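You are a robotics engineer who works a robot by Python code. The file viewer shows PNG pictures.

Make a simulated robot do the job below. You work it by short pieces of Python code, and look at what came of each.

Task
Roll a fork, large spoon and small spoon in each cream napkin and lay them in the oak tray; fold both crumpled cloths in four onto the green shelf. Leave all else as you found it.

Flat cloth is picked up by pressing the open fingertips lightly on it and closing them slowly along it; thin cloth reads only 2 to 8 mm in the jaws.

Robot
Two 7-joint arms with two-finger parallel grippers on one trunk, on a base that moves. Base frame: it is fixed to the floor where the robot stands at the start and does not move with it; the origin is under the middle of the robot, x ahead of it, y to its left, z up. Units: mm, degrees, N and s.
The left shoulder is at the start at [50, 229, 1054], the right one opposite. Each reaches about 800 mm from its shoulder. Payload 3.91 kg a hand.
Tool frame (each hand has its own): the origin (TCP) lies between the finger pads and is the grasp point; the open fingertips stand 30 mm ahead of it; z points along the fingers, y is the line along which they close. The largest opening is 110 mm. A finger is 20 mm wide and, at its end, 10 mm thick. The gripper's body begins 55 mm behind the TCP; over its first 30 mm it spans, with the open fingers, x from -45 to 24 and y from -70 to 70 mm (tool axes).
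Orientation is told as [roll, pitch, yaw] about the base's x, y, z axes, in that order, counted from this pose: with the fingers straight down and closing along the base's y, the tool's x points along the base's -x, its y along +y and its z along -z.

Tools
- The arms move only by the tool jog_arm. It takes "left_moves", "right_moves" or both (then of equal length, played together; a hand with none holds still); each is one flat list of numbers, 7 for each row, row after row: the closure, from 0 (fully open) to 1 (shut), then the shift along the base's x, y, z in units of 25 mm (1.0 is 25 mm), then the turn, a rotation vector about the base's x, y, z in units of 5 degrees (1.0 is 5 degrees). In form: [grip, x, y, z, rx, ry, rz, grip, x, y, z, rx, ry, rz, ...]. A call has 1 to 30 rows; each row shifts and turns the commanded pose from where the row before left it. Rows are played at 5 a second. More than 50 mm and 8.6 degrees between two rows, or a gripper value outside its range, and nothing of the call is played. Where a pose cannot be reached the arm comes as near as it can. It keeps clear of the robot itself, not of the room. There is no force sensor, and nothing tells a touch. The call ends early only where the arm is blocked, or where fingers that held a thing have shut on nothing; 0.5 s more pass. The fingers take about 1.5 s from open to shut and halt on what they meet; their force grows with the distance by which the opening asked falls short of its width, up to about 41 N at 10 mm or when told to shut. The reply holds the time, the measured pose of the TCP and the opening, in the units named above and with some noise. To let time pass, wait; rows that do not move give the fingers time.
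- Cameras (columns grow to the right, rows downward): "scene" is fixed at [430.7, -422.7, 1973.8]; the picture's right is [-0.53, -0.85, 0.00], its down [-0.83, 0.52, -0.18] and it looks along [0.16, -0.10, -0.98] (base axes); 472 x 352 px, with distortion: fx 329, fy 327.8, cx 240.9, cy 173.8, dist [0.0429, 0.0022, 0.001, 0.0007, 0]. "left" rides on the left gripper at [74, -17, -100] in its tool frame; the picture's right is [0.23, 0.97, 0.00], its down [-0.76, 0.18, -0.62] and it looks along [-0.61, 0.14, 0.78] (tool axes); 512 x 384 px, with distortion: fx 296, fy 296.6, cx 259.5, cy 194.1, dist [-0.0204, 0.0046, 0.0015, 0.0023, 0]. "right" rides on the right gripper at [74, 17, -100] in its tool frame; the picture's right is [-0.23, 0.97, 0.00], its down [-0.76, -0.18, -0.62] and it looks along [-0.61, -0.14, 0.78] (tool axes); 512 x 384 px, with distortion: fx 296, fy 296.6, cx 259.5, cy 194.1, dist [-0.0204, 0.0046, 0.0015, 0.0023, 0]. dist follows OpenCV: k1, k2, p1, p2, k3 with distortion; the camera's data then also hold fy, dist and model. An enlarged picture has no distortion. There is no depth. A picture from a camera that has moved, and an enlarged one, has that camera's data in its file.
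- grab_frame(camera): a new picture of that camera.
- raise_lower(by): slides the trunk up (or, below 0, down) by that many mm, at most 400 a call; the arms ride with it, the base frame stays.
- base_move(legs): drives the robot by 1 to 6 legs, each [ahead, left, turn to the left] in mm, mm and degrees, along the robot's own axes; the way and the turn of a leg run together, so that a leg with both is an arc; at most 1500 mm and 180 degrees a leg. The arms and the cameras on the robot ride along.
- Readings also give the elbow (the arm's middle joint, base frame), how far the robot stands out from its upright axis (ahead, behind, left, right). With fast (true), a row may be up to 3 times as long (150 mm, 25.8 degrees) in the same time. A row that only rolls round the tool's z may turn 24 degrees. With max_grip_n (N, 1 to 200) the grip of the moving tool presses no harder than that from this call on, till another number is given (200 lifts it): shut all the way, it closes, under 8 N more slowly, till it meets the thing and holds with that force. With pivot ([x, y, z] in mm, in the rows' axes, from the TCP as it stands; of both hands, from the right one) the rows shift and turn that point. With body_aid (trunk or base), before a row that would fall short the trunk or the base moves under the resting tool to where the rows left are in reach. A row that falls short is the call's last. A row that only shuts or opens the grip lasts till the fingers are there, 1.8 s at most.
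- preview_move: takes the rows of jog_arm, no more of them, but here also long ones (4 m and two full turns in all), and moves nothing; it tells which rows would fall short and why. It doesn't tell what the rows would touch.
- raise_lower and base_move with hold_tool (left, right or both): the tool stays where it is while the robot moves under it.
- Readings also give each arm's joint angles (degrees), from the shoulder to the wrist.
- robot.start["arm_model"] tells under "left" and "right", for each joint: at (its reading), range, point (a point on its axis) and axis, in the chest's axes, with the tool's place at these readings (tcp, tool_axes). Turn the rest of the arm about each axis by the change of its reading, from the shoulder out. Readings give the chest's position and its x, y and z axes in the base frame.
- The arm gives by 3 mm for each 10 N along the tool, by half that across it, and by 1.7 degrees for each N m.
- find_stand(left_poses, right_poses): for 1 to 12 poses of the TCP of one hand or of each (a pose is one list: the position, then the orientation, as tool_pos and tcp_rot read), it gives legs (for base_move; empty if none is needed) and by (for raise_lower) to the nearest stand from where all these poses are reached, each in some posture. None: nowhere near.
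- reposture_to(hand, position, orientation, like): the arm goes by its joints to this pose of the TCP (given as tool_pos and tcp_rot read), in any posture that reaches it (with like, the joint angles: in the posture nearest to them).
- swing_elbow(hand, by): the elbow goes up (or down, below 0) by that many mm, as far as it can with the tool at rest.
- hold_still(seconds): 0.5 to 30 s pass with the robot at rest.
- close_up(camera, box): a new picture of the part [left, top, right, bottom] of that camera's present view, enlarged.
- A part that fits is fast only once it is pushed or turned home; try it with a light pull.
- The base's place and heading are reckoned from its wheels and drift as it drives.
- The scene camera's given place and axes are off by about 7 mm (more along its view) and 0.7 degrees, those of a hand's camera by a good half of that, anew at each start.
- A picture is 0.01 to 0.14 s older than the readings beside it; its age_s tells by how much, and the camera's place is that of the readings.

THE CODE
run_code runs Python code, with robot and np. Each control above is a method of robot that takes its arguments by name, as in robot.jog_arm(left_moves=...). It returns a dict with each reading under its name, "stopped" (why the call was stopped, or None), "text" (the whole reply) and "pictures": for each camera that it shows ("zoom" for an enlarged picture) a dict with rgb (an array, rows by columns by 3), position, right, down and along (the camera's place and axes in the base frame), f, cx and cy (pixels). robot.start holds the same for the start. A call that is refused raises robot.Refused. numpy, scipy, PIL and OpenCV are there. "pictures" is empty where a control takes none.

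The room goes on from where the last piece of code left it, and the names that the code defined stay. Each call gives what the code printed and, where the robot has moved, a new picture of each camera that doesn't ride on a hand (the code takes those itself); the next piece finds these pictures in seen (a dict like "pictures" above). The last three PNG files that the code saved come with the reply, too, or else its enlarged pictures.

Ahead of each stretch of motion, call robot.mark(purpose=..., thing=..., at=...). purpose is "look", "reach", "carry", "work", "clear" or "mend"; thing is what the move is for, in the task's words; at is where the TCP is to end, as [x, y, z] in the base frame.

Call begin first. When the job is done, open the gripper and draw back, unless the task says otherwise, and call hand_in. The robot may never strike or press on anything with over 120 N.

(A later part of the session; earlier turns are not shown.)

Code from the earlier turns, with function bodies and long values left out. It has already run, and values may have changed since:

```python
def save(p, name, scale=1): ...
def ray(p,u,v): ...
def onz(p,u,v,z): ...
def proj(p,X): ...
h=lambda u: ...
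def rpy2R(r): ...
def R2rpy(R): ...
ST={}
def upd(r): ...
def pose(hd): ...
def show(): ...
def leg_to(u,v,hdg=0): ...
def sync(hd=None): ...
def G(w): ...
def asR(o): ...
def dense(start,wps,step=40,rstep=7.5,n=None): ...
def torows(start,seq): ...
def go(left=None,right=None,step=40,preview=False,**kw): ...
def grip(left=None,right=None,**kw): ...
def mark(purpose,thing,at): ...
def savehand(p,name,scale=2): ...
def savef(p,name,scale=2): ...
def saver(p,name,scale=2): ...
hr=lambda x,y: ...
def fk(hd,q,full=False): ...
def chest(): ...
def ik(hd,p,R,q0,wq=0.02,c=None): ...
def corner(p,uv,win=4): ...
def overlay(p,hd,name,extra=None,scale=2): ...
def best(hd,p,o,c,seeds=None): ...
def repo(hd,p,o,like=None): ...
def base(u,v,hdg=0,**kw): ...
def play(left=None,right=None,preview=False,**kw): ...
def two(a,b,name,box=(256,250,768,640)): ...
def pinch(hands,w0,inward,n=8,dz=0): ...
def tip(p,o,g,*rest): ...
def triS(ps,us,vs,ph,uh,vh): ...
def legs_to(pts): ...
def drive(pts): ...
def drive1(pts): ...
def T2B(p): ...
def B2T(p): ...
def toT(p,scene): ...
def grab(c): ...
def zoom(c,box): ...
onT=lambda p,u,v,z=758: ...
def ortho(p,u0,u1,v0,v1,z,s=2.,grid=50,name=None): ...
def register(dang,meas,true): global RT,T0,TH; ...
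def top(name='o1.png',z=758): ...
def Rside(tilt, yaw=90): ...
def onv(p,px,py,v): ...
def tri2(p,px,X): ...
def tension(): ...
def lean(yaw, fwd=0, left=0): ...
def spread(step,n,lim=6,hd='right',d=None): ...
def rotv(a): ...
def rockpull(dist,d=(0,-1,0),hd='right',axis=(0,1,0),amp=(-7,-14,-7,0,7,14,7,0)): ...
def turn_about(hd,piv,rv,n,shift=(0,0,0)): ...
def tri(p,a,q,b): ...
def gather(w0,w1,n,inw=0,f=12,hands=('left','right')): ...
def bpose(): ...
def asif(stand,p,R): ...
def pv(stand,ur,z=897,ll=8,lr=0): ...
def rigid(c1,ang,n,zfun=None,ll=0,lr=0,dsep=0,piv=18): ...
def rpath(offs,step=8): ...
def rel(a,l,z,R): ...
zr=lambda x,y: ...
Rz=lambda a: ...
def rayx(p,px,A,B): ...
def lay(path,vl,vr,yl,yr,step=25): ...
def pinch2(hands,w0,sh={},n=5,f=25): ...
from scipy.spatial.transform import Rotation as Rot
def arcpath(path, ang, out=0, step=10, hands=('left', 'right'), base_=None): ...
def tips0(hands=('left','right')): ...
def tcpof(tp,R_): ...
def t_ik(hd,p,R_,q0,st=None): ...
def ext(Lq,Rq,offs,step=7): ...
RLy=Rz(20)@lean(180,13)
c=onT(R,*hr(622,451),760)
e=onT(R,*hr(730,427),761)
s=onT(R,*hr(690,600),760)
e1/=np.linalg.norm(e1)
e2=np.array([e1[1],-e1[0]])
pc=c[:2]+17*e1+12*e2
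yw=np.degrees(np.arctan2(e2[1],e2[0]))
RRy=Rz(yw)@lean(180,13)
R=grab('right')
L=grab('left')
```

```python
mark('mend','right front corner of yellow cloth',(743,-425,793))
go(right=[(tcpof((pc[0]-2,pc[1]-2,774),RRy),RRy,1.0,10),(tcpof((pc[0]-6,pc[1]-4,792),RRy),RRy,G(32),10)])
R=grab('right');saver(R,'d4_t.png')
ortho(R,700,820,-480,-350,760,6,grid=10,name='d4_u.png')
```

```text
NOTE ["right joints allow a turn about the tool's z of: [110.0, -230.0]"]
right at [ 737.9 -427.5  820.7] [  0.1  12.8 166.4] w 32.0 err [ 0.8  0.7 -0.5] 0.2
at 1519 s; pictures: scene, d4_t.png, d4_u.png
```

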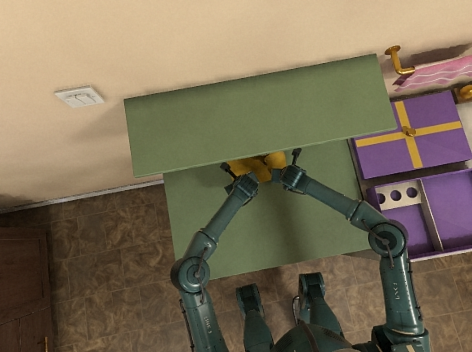

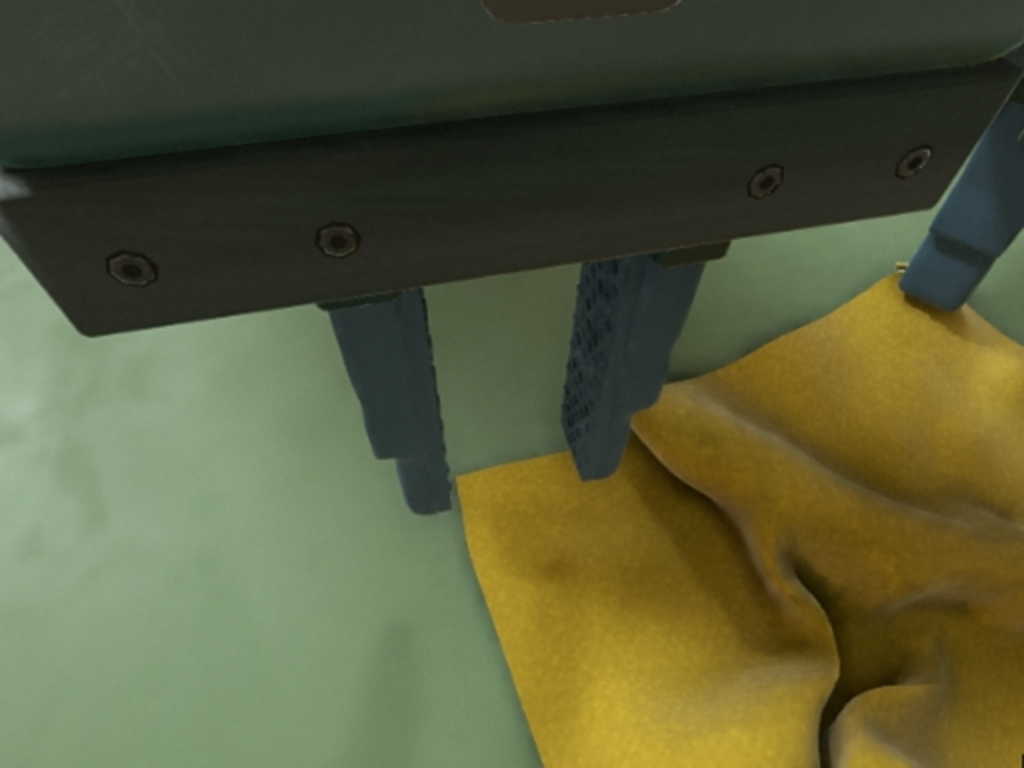

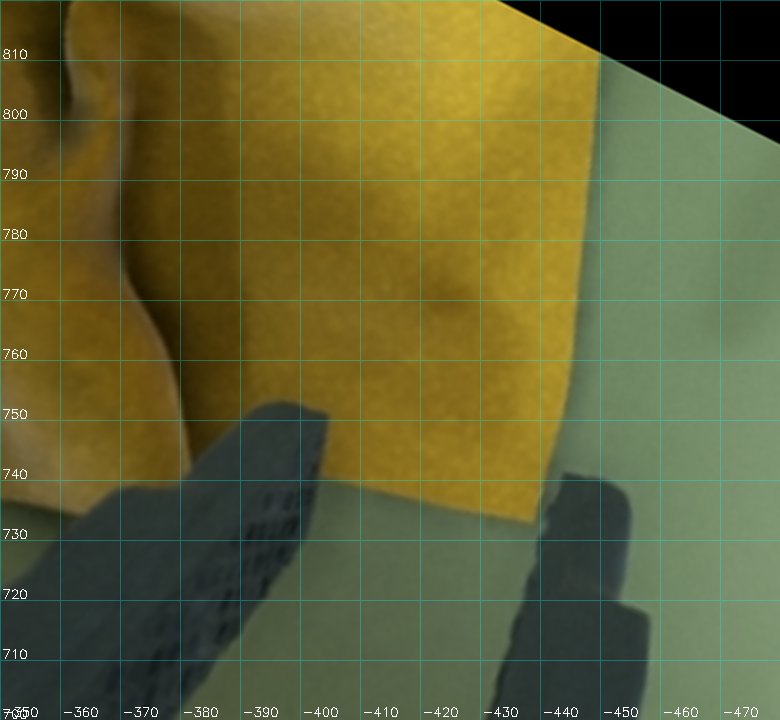

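```python
c=np.array([733,-439.]);e1=np.array([0.2,0.98]);e2=np.array([0.98,-0.2])
pc=c+21*e1+13*e2
RRy=Rz(-11)@lean(180,7)
go(right=[(tcpof((pc[0],pc[1],772),RRy),RRy,G(36),15),(tcpof((pc[0],pc[1],762.2),RRy),RRy,G(36),8)])
R=grab('right')
pinch2(['right'],36,{},n=8)
R2=grab('right');two(R,R2,'d4_v.png')
```

```text
NOTE ["right joints allow a turn about the tool's z of: [120.0, -220.0]"]
right at [ 746.9 -419.9  794.7] [ -0.2   7.2 168.9] w 35.0 err [0.6 0.4 2.7] 0.3
NOTE ["right joints allow a turn about the tool's z of: [120.0, -220.0]"]
right at [ 747.2 -419.2  794.7] [  0.1   7.2 168.8] w 2.3 err [0.9 1.2 2.7] 0.3
at 1530 s; pictures: scene, d4_v.png
```

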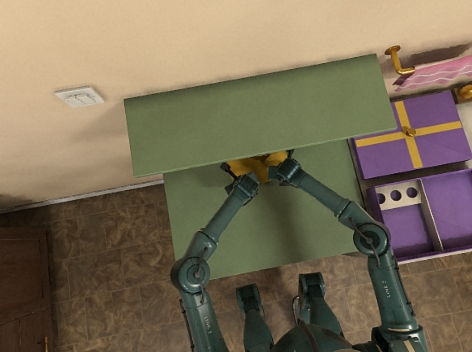

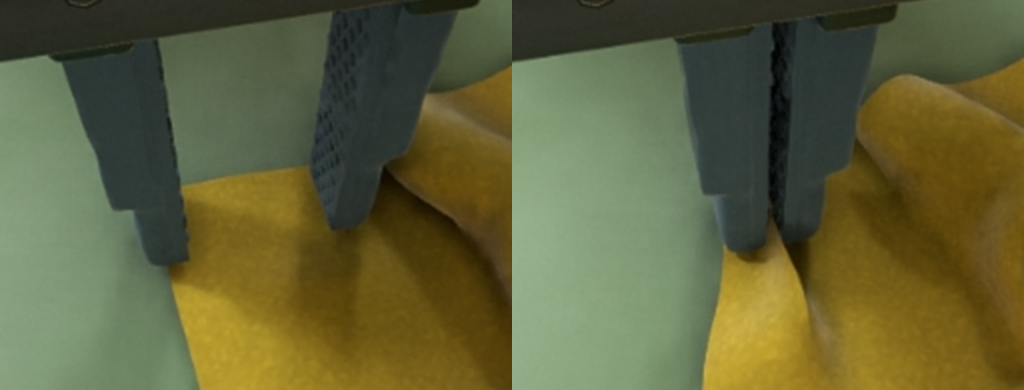

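```python
mark('work','open out yellow cloth',(600,-250,900))
go(left=[tip((720,-258,790),lean(195,12),1.0,15),tip((600,-256,860),lean(184,10),1.0,22)],
   right=[tip((725,-430,790),lean(172,8),1.0,15),tip((600,-446,862),lean(178,10),1.0,22)],max_grip_n=25)
print(tension())
Z=zoom('scene',(205,140,335,237))
ortho(Z,520,860,-560,-160,780,2.5,grid=20,name='d4_w.png')
R=grab('right');L=grab('left');saver(R,'d4_x.png')
```

```text
NOTE ["left joints allow a turn about the tool's z of: [240.0, -110.0]", "right joints allow a turn about the tool's z of: [110.0, -240.0]"]
left at [ 594.8 -254.6  889.8] [   0.6   10.3 -175.8] w 2.0 err [-0.   1.4  0.3] 0.4
right at [ 595.  -445.4  891.2] [ -0.3   9.8 177.7] w 2.3 err [ 0.2  0.6 -0.3] 0.4
-0.8348552080745494
at 1533 s; pictures: scene, d4_w.png, d4_x.png
```

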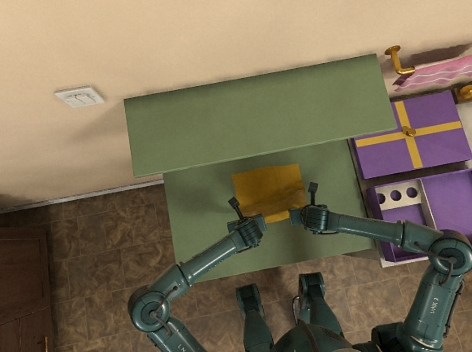

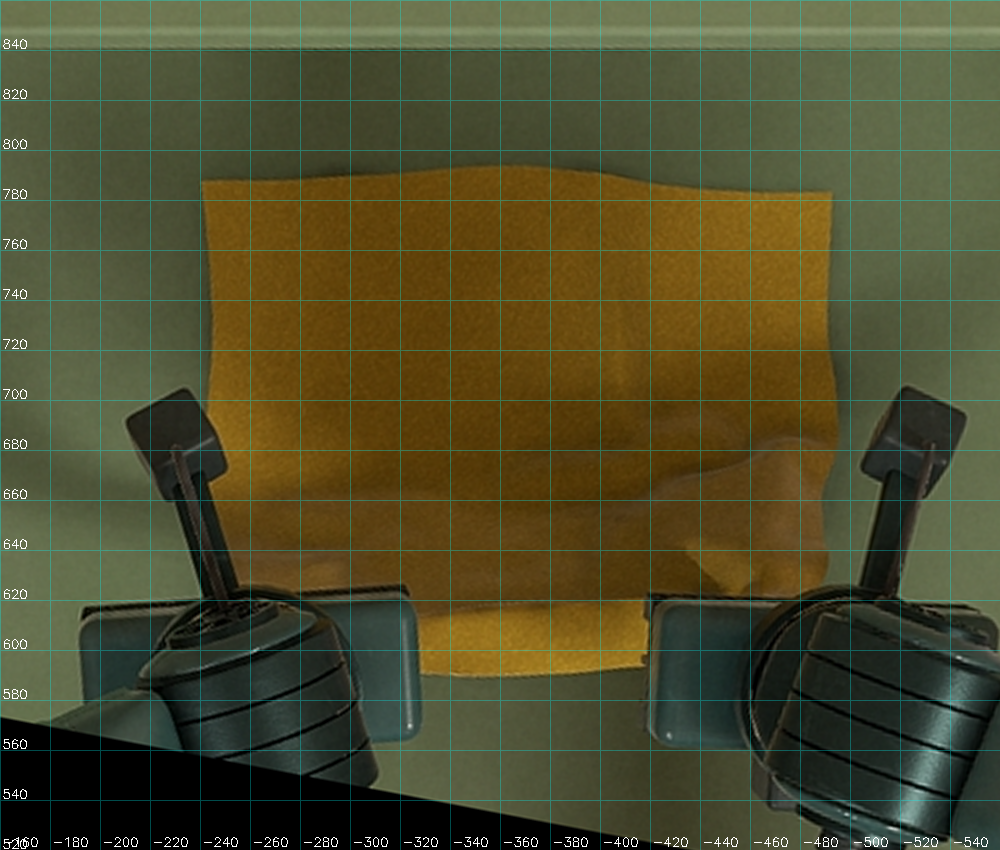

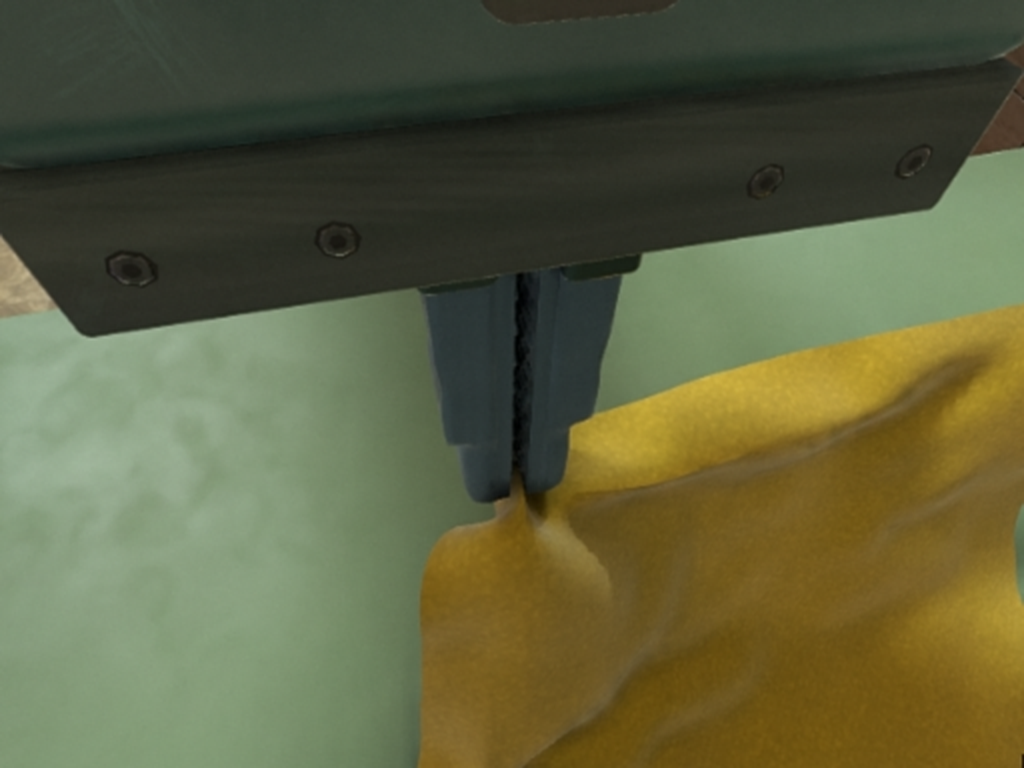

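```python
mark('work','lay yellow cloth flat and fold it in half',(480,-256,800))
vl,vr=-258,-452
lay([(520,955,7),(468,1008,4),(418,1010,2),(412,975,1),(420,945,0)],vl,vr,184,178,step=25)
Z=zoom('scene',(215,200,345,297)); save(Z,'d4_y.png')
lay([(520,895,3),(610,850,8),(682,815,12)],vl,vr,184,178,step=18)
print(tension())
Z=zoom('scene',(215,165,345,275))
ortho(Z,400,760,-560,-160,762,2.5,grid=20,name='d4_z.png')
```

```text
NOTE ["left joints allow a turn about the tool's z of: [270.0, -120.0]", "right joints allow a turn about the tool's z of: [120.0, -270.0]"]
left at [ 419.7 -257.   975. ] [   0.1    0.  -175.9] w 2.0 err [-0.3  1.  -0. ] 0.1
right at [ 420.9 -451.4  975.5] [ -0.2   0.  177.8] w 2.3 err [0.9 0.6 0.5] 0.2
NOTE ["left joints allow a turn about the tool's z of: [230.0, -110.0]", "right joints allow a turn about the tool's z of: [120.0, -230.0]"]
left at [ 675.  -257.5  844.6] [   0.8   11.9 -176.1] w 2.0 err [-0.8  0.5  0.3] 0.2
right at [ 676.3 -450.6  845. ] [ -0.2  11.9 178.1] w 2.3 err [0.6 1.4 0.7] 0.2
0.8494194688977927
at 1541 s; pictures: scene, d4_y.png, d4_z.png
```

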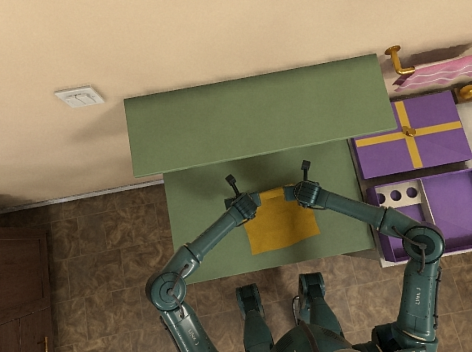

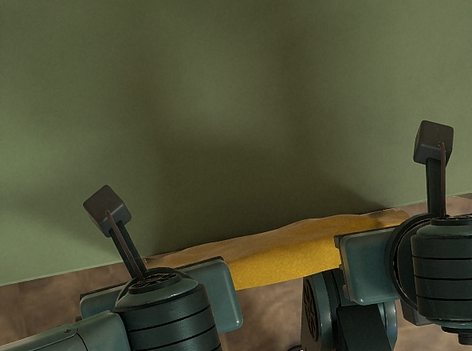

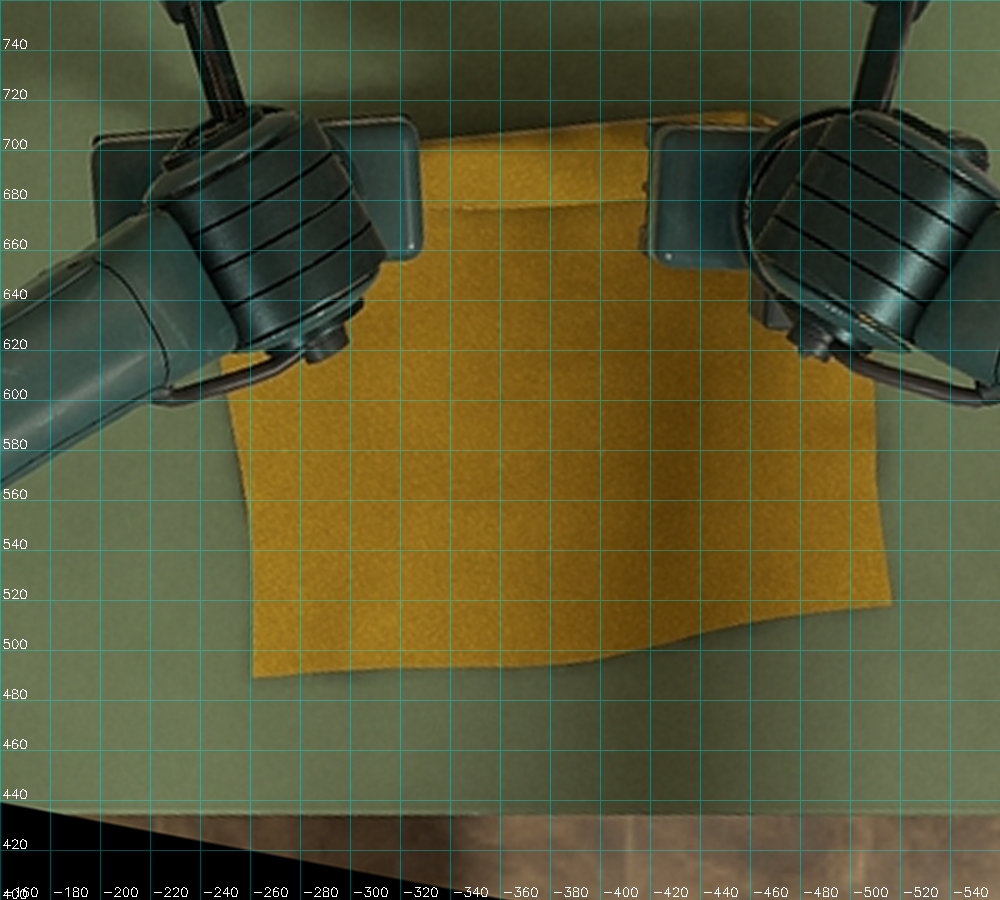

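```python
go(left=[tip((708,-256,812),lean(184,12),1.0,10)],right=[tip((684,-449,812),lean(178,12),1.0,10)])
Z=zoom('scene',(215,165,345,275))
ortho(Z,440,760,-560,-200,762,2.5,grid=20,name='d5_a.png')
```

```text
NOTE ["left joints allow a turn about the tool's z of: [230.0, -110.0]", "right joints allow a turn about the tool's z of: [120.0, -230.0]"]
left at [ 701.4 -254.6  841.5] [   0.8   11.9 -176.1] w 2.0 err [-0.4  1.4  0.2] 0.2
right at [ 679.  -447.7  841.6] [ -0.2  11.8 178. ] w 2.3 err [1.2 1.3 0.3] 0.3
at 1542 s; pictures: scene, d5_a.png
```

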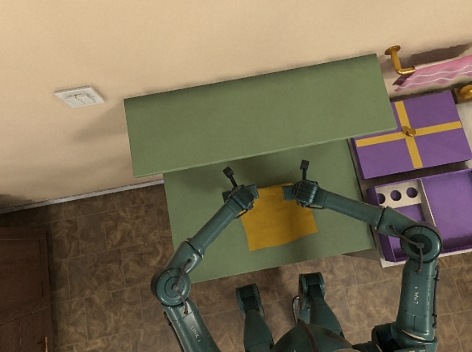

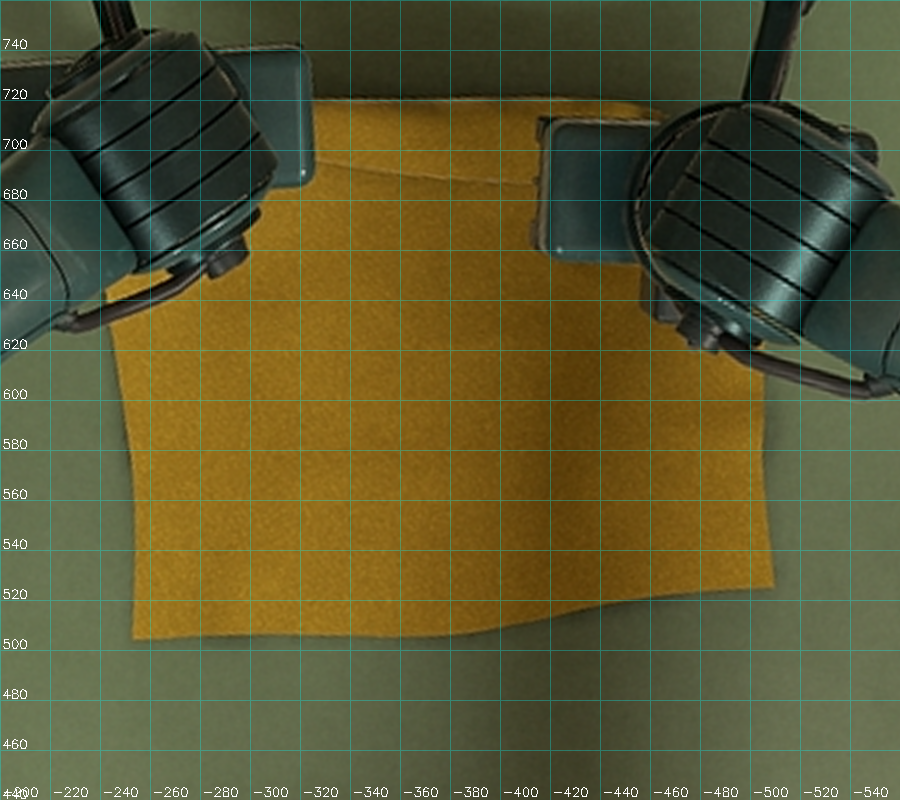

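```python
go(left=[tip((688,-261,848),lean(185,12),1.0,14),tip((630,-268,864),lean(186,12),1.0,14),tip((572,-274,846),lean(186,12),1.0,14),tip((536,-277,808),lean(186,12),1.0,14)],
   right=[tip((678,-454,848),lean(180,11),1.0,14),tip((636,-461,864),lean(182,10),1.0,14),tip((586,-466,846),lean(183,9),1.0,14),tip((552,-469,810),lean(183,8),1.0,14)])
L=grab('left');R=grab('right');saver(L,'d5_b.png');saver(R,'d5_c.png')
Z=zoom('scene',(215,165,345,275))
ortho(Z,440,760,-560,-200,762,2.5,grid=20,name='d5_d.png')
```

```text
NOTE ["left joints allow a turn about the tool's z of: [270.0, -70.0]", "right joints allow a turn about the tool's z of: [100.0, -240.0]"]
left at [ 528.9 -276.2  837. ] [   1.4   11.9 -173.8] w 2.0 err [-0.9  0.8 -0.3] 0.1
right at [ 548.2 -467.4  840.1] [   0.3    7.8 -177.1] w 2.3 err [0.4 1.6 0.4] 0.2
at 1548 s; pictures: scene, d5_b.png, d5_c.png, d5_d.png
```

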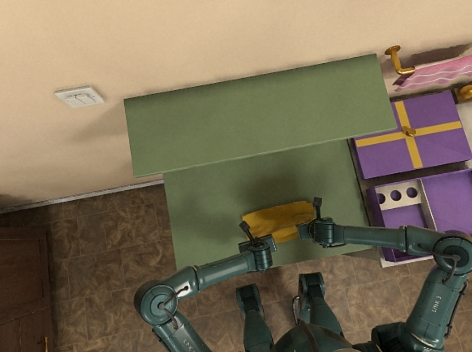

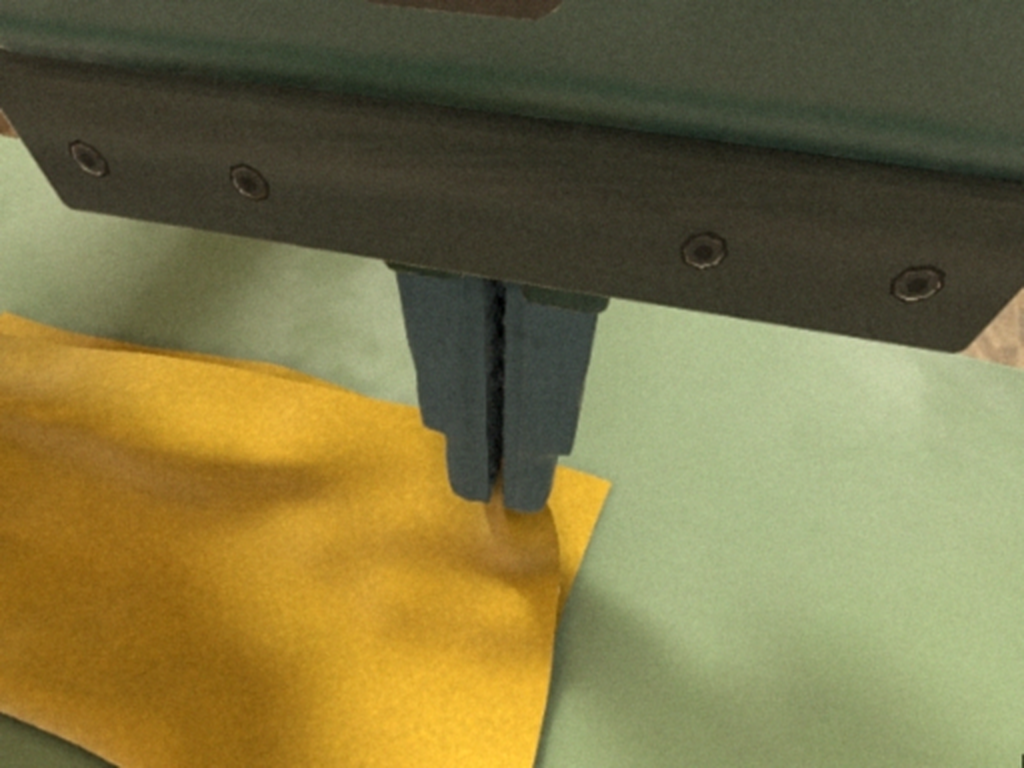

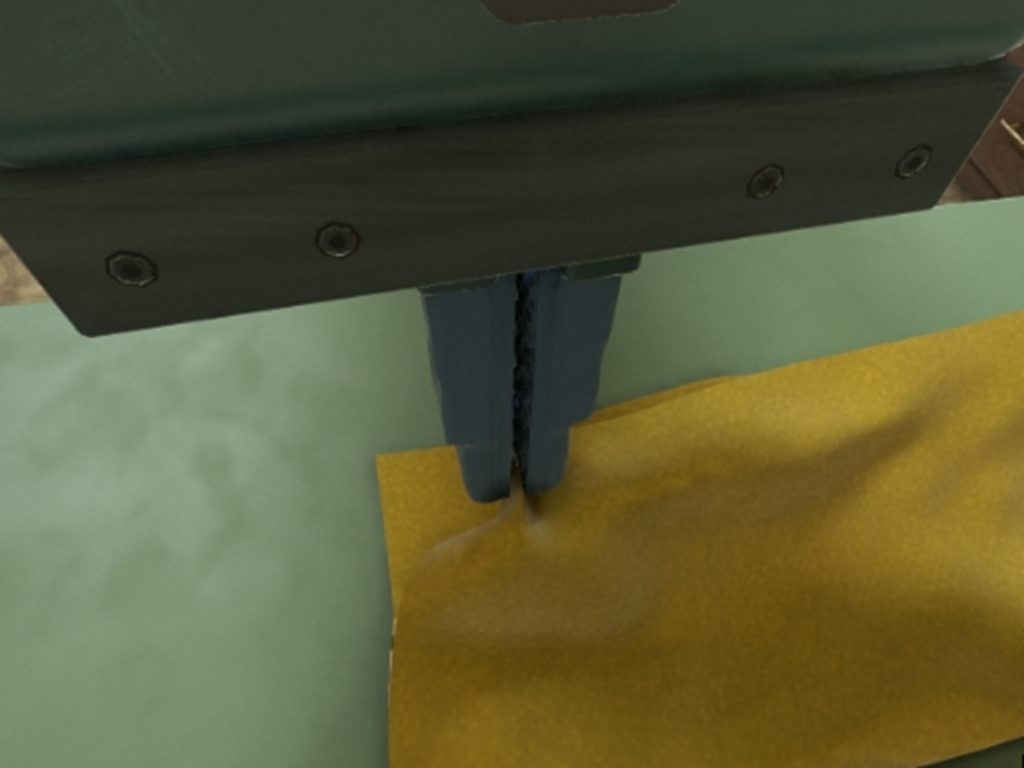

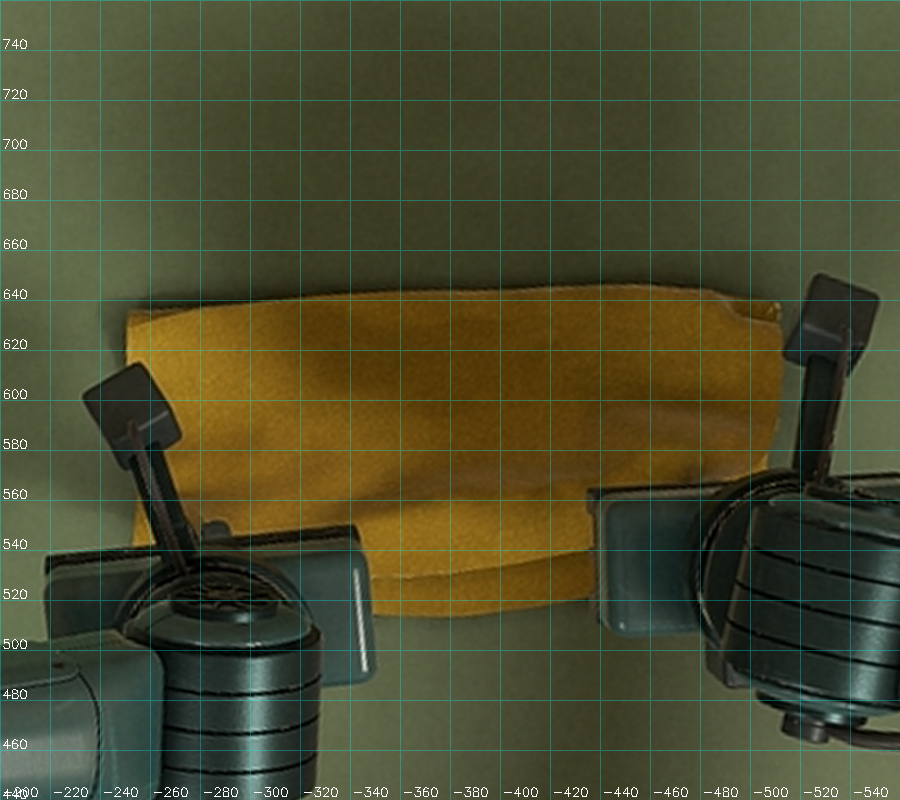

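```python
cl=onT(L,*hr(611,484),760);cr=onT(R,*hr(376,455),760);print(cl,cr,np.linalg.norm(cl-cr))
print(onT(L,*hr(280,368),760),onT(R,*hr(700,380),760))
Zl=zoom('left',(200,60,330,160));saver(Zl,'d5_e.png',2)
Zr=zoom('right',(215,60,345,160));saver(Zr,'d5_f.png',2)
```

```text
[ 517.1 -248.   760. ] [ 520.8 -505.5  760. ] 257.52253968038264
[ 510.5 -376.6  760. ] [ 510.3 -383.8  760. ]
at 1548 s; pictures: d5_e.png, d5_f.png
```

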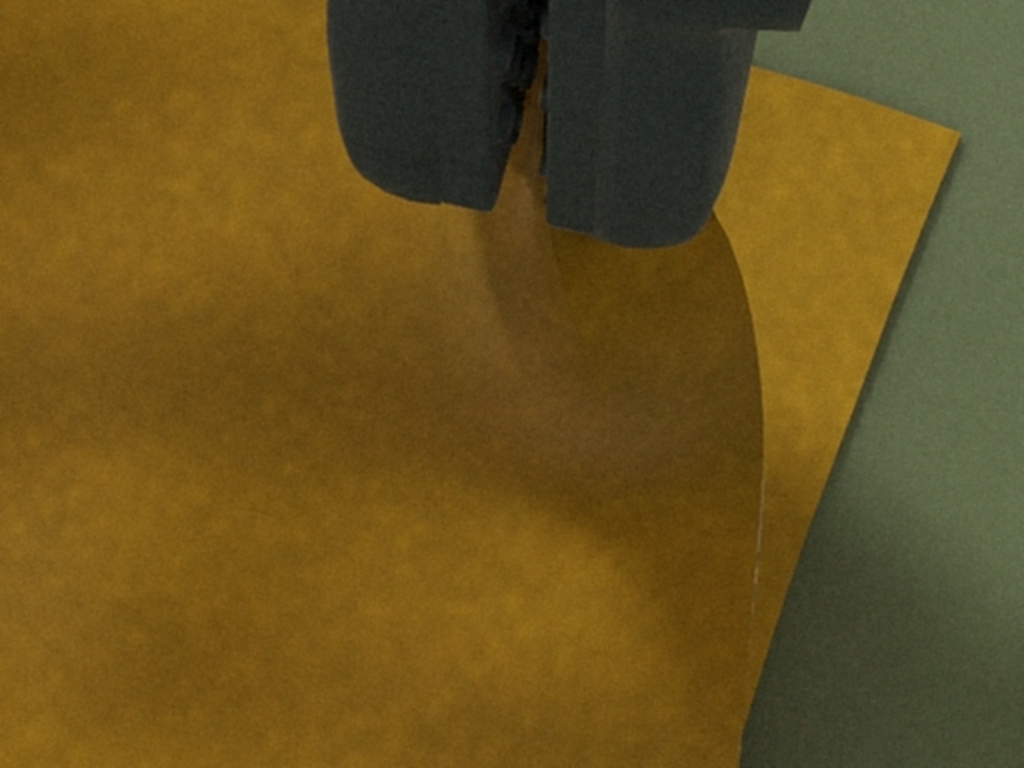

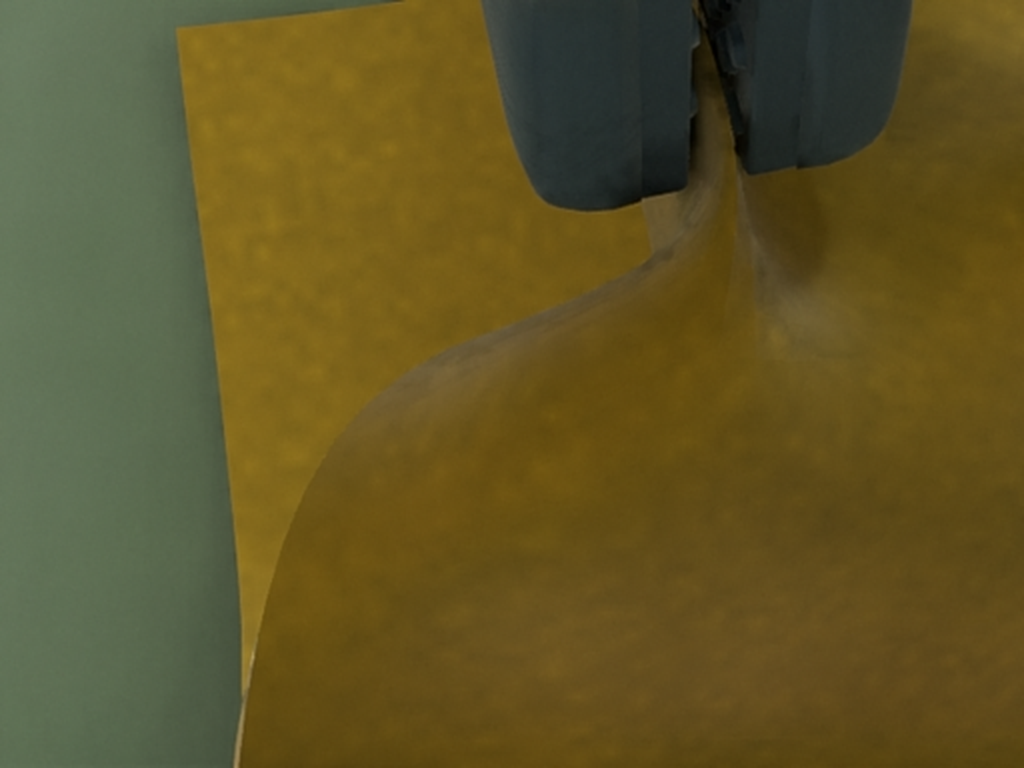

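```python
go(left=[tip((527,-277,785),lean(183,12),1.0,10),tip((527,-277,770),lean(182,12),1.0,8)],
   right=[tip((533,-471,787),lean(181,8),1.0,10),tip((531,-471,773),lean(181,8),1.0,8)])
mark('clear','yellow cloth folded in half',(525,-277,850))
grip(left=G(34),right=G(38))
go(left=[tip((525,-275,812),lean(182,12),G(34),20)],right=[tip((529,-471,815),lean(181,8),G(38),20)])
L=grab('left');R=grab('right');saver(L,'d5_g.png');saver(R,'d5_h.png')
Z=zoom('scene',(215,165,345,275))
ortho(Z,440,760,-560,-200,762,2.5,grid=20,name='d5_i.png')
```

```text
NOTE ["left joints allow a turn about the tool's z of: [270.0, -80.0]", "right joints allow a turn about the tool's z of: [80.0, -250.0]"]
left at [ 520.5 -276.1  799.9] [   0.7   12.1 -177.8] w 2.0 err [-0.2  0.9  0.6] 0.3
right at [ 527.9 -469.5  803.1] [   0.2    7.9 -178.8] w 2.3 err [1.1 1.5 0.4] 0.2
NOTE ["left joints allow a turn about the tool's z of: [270.0, -80.0]", "right joints allow a turn about the tool's z of: [80.0, -250.0]"]
left at [ 520.5 -276.   799.9] [   0.7   12.1 -177.8] w 34.0 err [-0.3  1.   0.6] 0.3
right at [ 527.8 -469.6  803. ] [   0.2    7.9 -178.8] w 38.3 err [1.  1.4 0.3] 0.2
NOTE ["left joints allow a turn about the tool's z of: [260.0, -80.0]", "right joints allow a turn about the tool's z of: [100.0, -250.0]"]
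left at [ 517.8 -274.1  841.4] [   0.7   12.1 -177.8] w 34.0 err [-0.9  0.9  0.1] 0.3
right at [ 526.2 -470.1  845.7] [   0.2    7.9 -178.8] w 38.3 err [1.4 0.9 1. ] 0.2
at 1551 s; pictures: scene, d5_g.png, d5_h.png, d5_i.png
```

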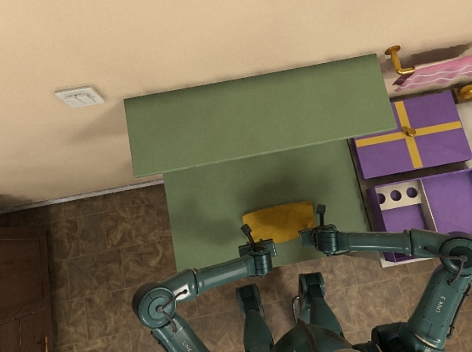

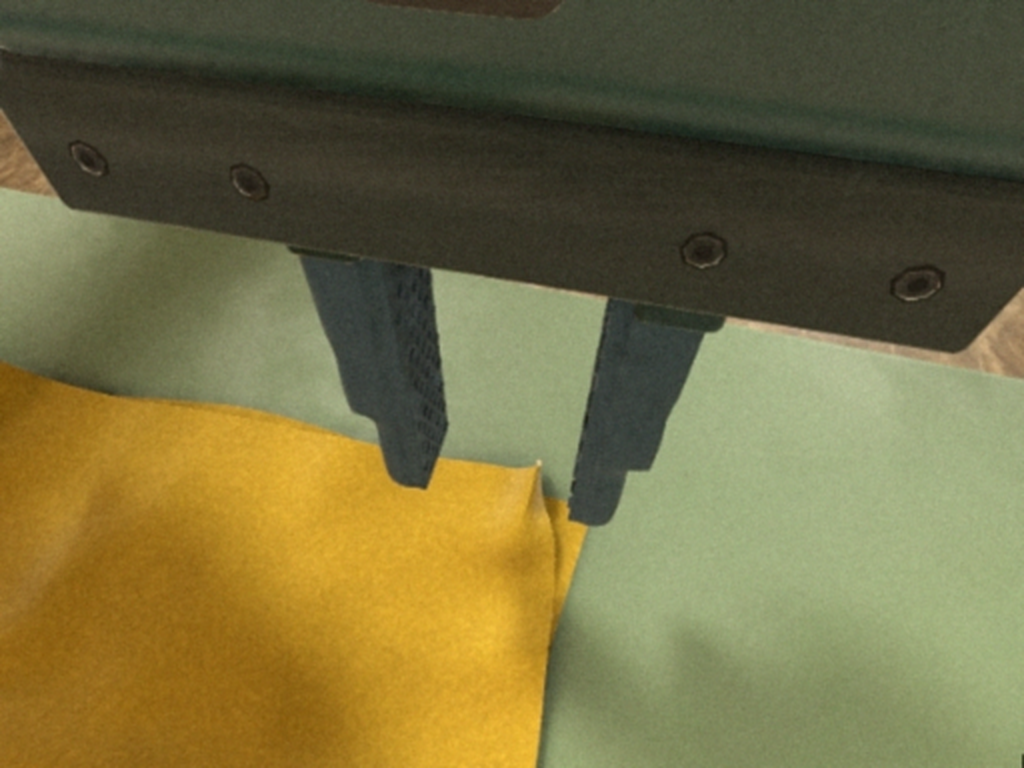

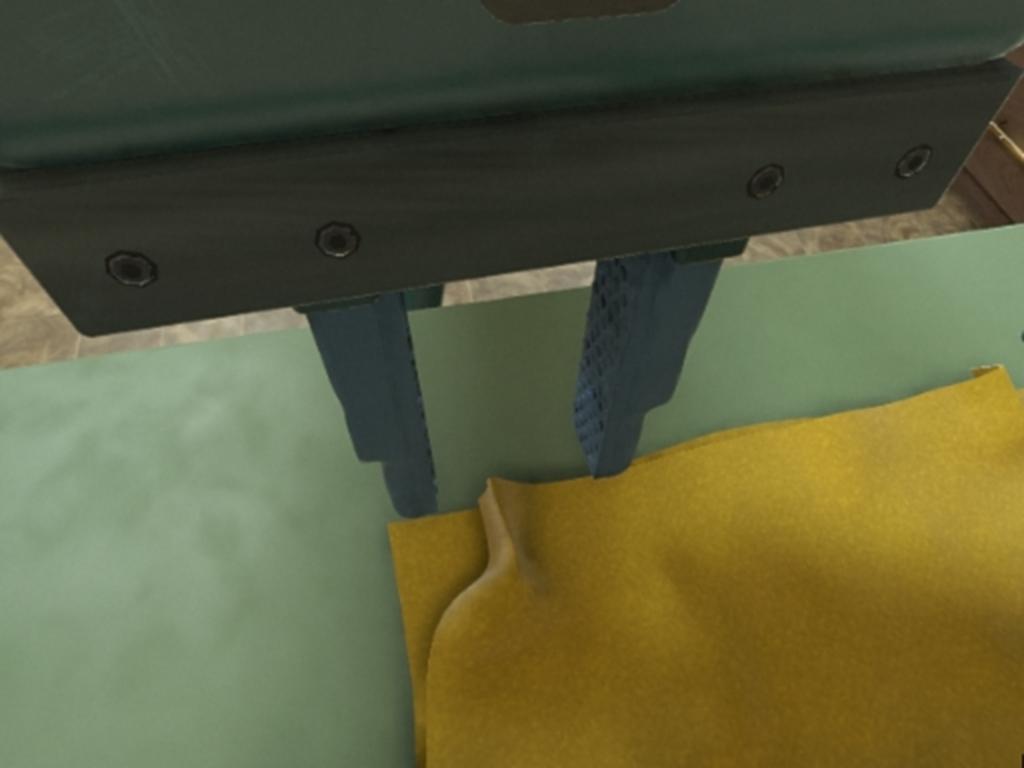

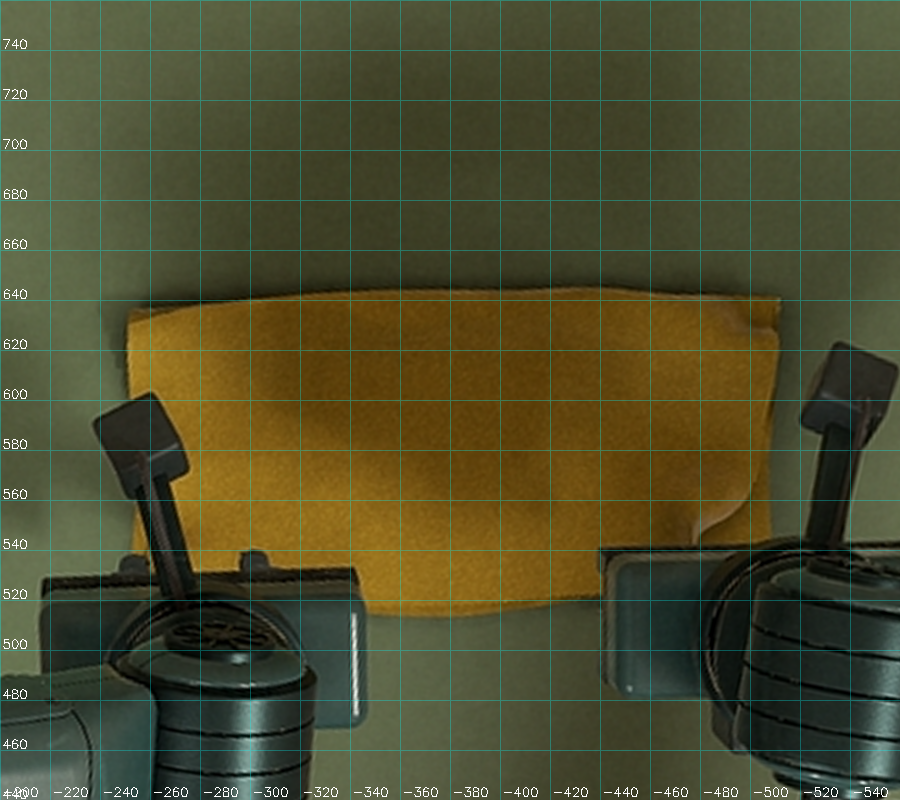

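```python
Zl=zoom('left',(195,85,295,160));saver(Zl,'d5_j.png',2)
Zr=zoom('right',(220,55,340,145));saver(Zr,'d5_k.png',2)
Zr2=zoom('right',(0,175,40,205));saver(Zr2,'d5_l.png',1)
```

```text
at 1551 s; pictures: d5_j.png, d5_k.png, d5_l.png
```

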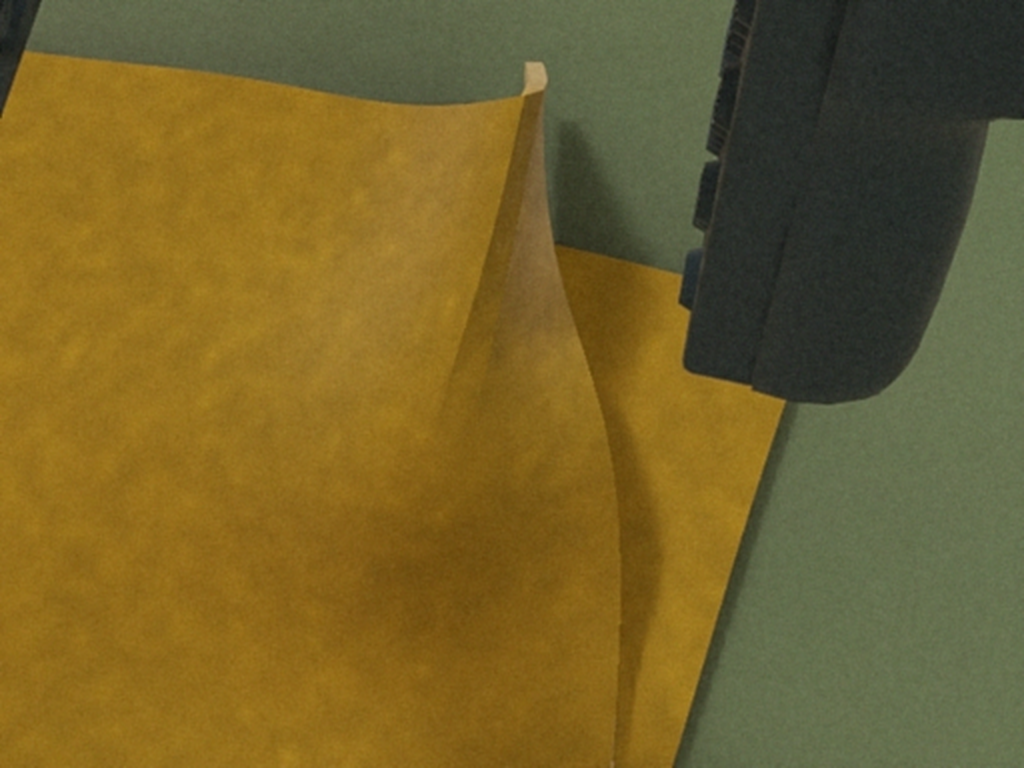

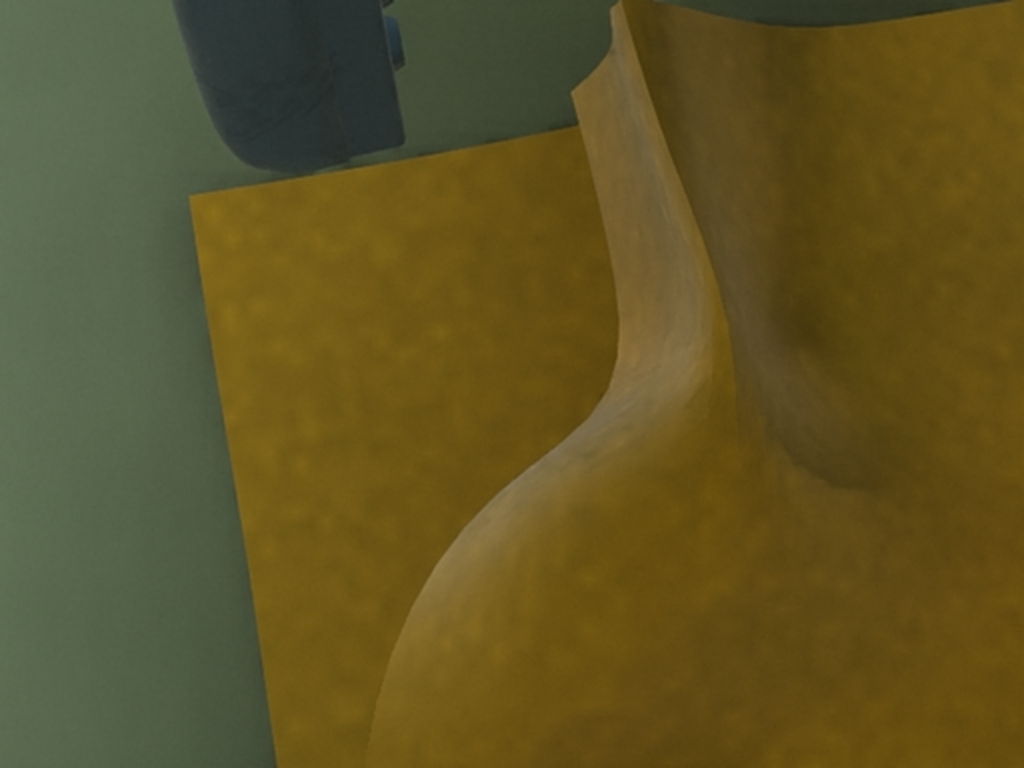

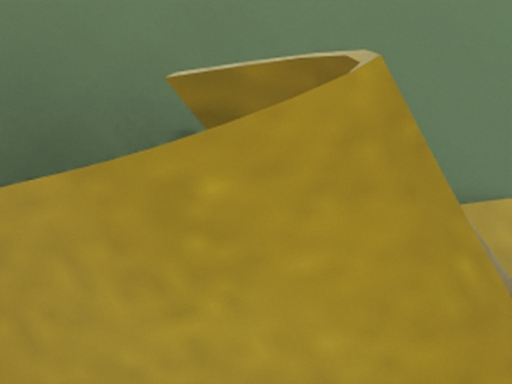

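```python
for z in (770,776,782):
    print(z,np.round(onT(R,*hr(492,479),z),1),np.round(onT(R,*hr(515,545),z),1))
print('foot',np.round(onT(R,*hr(478,500),762),1),np.round(onT(R,*hr(487,565),762),1),'inner',np.round(onT(R,*hr(535,483),762),1),'low',np.round(onT(R,*hr(388,523),760),1))
print(tri(L,hr(538,462),R,hr(1003,366)), np.round(onT(L,*hr(588,505),760),1))
Zq=zoom('left',(490,150,512,215))
```

```text
770 [ 515.9 -470.3  770. ] [ 538.7 -467.5  770. ]
776 [ 518.2 -470.8  776. ] [ 540.2 -468.1  776. ]
782 [ 520.4 -471.3  782. ] [ 541.7 -468.7  782. ]
foot [ 519.3 -475.7  762. ] [ 541.1 -476.9  762. ] inner [ 517.3 -455.4  762. ] low [ 520.5 -506.4  760. ]
(array([ 510., -269.,  770.]), np.float64(2.3)) [ 515.5 -250.   760. ]
at 1551 s; pictures: 2366_zoom.png
```

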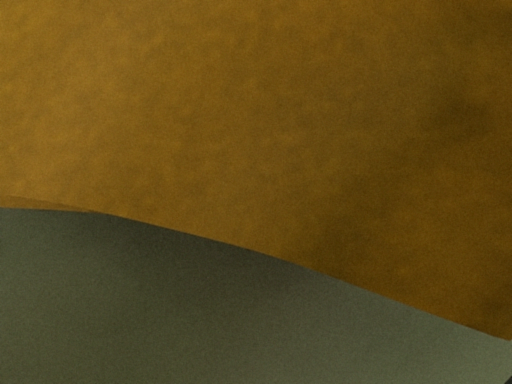

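```python
mark('work','smooth corner of yellow cloth',(530,-485,793))
Rv=lean(181,0)
go(right=[tip((529,-472,790),Rv,G(3),12)])
go(right=[tip((529,-470,775),Rv,G(3),6),tip((529,-469,763.3),Rv,G(3),4)])
R=grab('right')
seq=[(tcpof((529,-469-15*(i+1)/5,763.3),Rv),Rv,G(3+30*(i+1)/5)) for i in range(5)]
play(right=seq)
R2=grab('right');two(R,R2,'d5_m.png')
go(right=[tip((529,-484,800),Rv,G(33),15)])
R=grab('right');saver(R,'d5_n.png')
```

```text
NOTE ["right joints allow a turn about the tool's z of: [110.0, -240.0]"]
right at [ 530.  -470.9  820.7] [  -0.2   -0.2 -179. ] w 5.9 err [1.  1.1 0.7] 0.3
NOTE ["right joints allow a turn about the tool's z of: [100.0, -240.0]"]
right at [ 530.7 -467.7  795.6] [  -0.2   -0.1 -179.2] w 3.0 err [1.7 1.3 2.3] 0.3
NOTE ["right joints allow a turn about the tool's z of: [100.0, -240.0]"]
right at [ 529.4 -483.2  793.9] [  -0.2   -0.1 -179.2] w 33.3 err [0.4 0.8 0.6] 0.3
NOTE ["right joints allow a turn about the tool's z of: [110.0, -240.0]"]
right at [ 529.1 -482.6  829.6] [  -0.2   -0.1 -179.2] w 33.3 err [ 0.1  1.4 -0.4] 0.3
at 1557 s; pictures: scene, d5_m.png, d5_n.png
```

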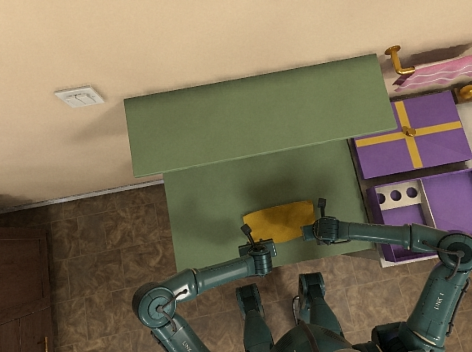

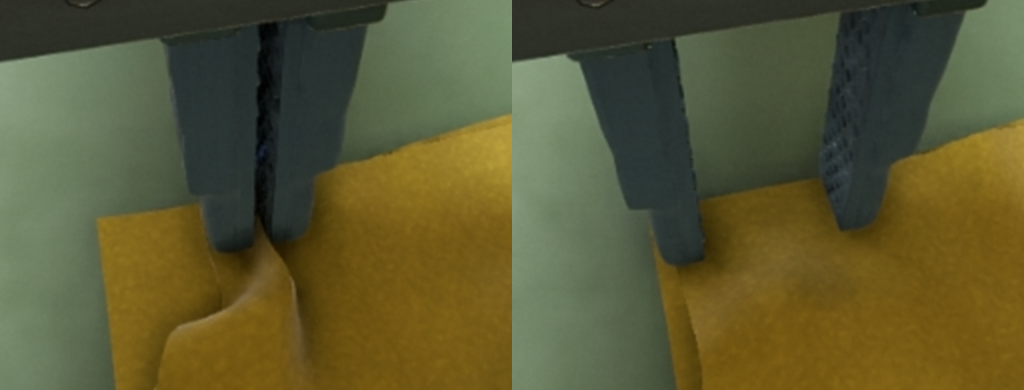

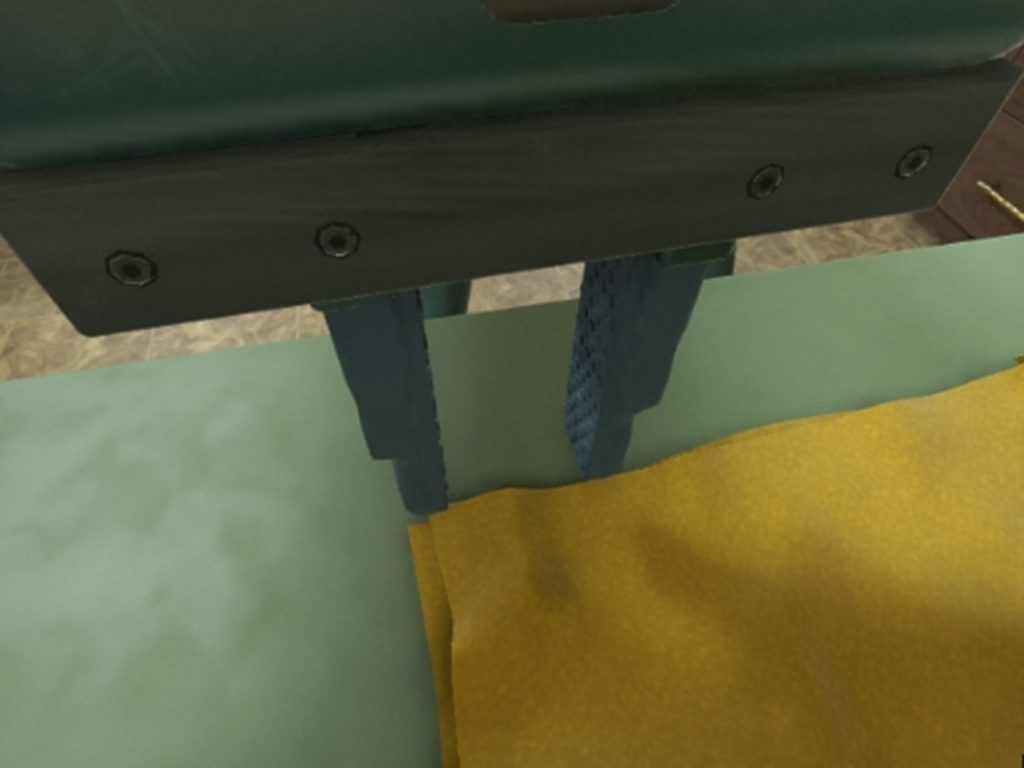

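```python
def Ry_(a): return Rot.from_euler('y',a,degrees=True).as_matrix()
def RS(hd,fwd,side=None):
    side=({'left':20,'right':14}[hd] if side is None else side)
    R0=lean(180,-side if hd=='left' else side)
    return Ry_(-fwd)@Rz(90)@R0
c0=chest(); print(c0[0])
qL=np.array(ST['left_joint angles']);qR=np.array(ST['right_joint angles'])
def chk(hd,tp,R_,q0,c=None):
    r=ik(hd,tcpof(tp,R_),R_,q0,c=c); print(hd,tp,np.round(r[0]),'err',np.round(r[1],1),'elb',np.round(r[2])); return r[0]
qL=chk('left',(622,-270,762),lean(180,-20),qL); qR=chk('right',(530,-270,762),lean(180,14),qR)
qL=chk('left',(560,-250,1010),RS('left',10),qL); qR=chk('right',(560,-342,1010),RS('right',10),qR)
cs=(c0[0]+np.array([85,0,225]),c0[1])
for u,z,f in ((700,1310,25),(915,1310,45),(915,1275,45),(850,1255,20),(805,1192,0)):
    qL=chk('left',(u,-250,z),RS('left',f),qL,cs); qR=chk('right',(u,-342,z),RS('right',f),qR,cs)
```

```text
[ 127.5 -357.6 1053.6]
left (622, -270, 762) [  91.   14. -110.   62.  -65.   87.   44.] err 0.0 elb [ 485.  -74. 1052.]
right (530, -270, 762) [ 106.   -8. -120.   94.  -90.   60.  101.] err 0.0 elb [ 471. -528. 1130.]
left (560, -250, 1010) [ 128.   46. -107.  110.  -60.   70.  149.] err 0.0 elb [ 364.   79. 1191.]
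right (560, -342, 1010) [114.  21. -88.  98. -73.  81. -13.] err 0.0 elb [ 445. -682. 1177.]
Traceback (most recent call last):
  File "code404", line 14, in <module>
    qL=chk('left',(u,-250,z),RS('left',f),qL,cs); qR=chk('right',(u,-342,z),RS('right',f),qR,cs)
  File "code404", line 9, in chk
    r=ik(hd,tcpof(tp,R_),R_,q0,c=c); print(hd,tp,np.round(r[0]),'err',np.round(r[1],1),'elb',np.round(r[2])); return r[0]
  File "code21", line 4, in ik
    cc,C=chest() if c is None else (np.array(c,float),np.eye(3))
                                    ~~~~~~~~^^^^^^^^^
ValueError: setting an array element with a sequence. The requested array has an inhomogeneous shape after 2 dimensions. The detected shape was (2, 3) + inhomogeneous part.
at 1557 s; pictures: none, as the robot has not moved
```

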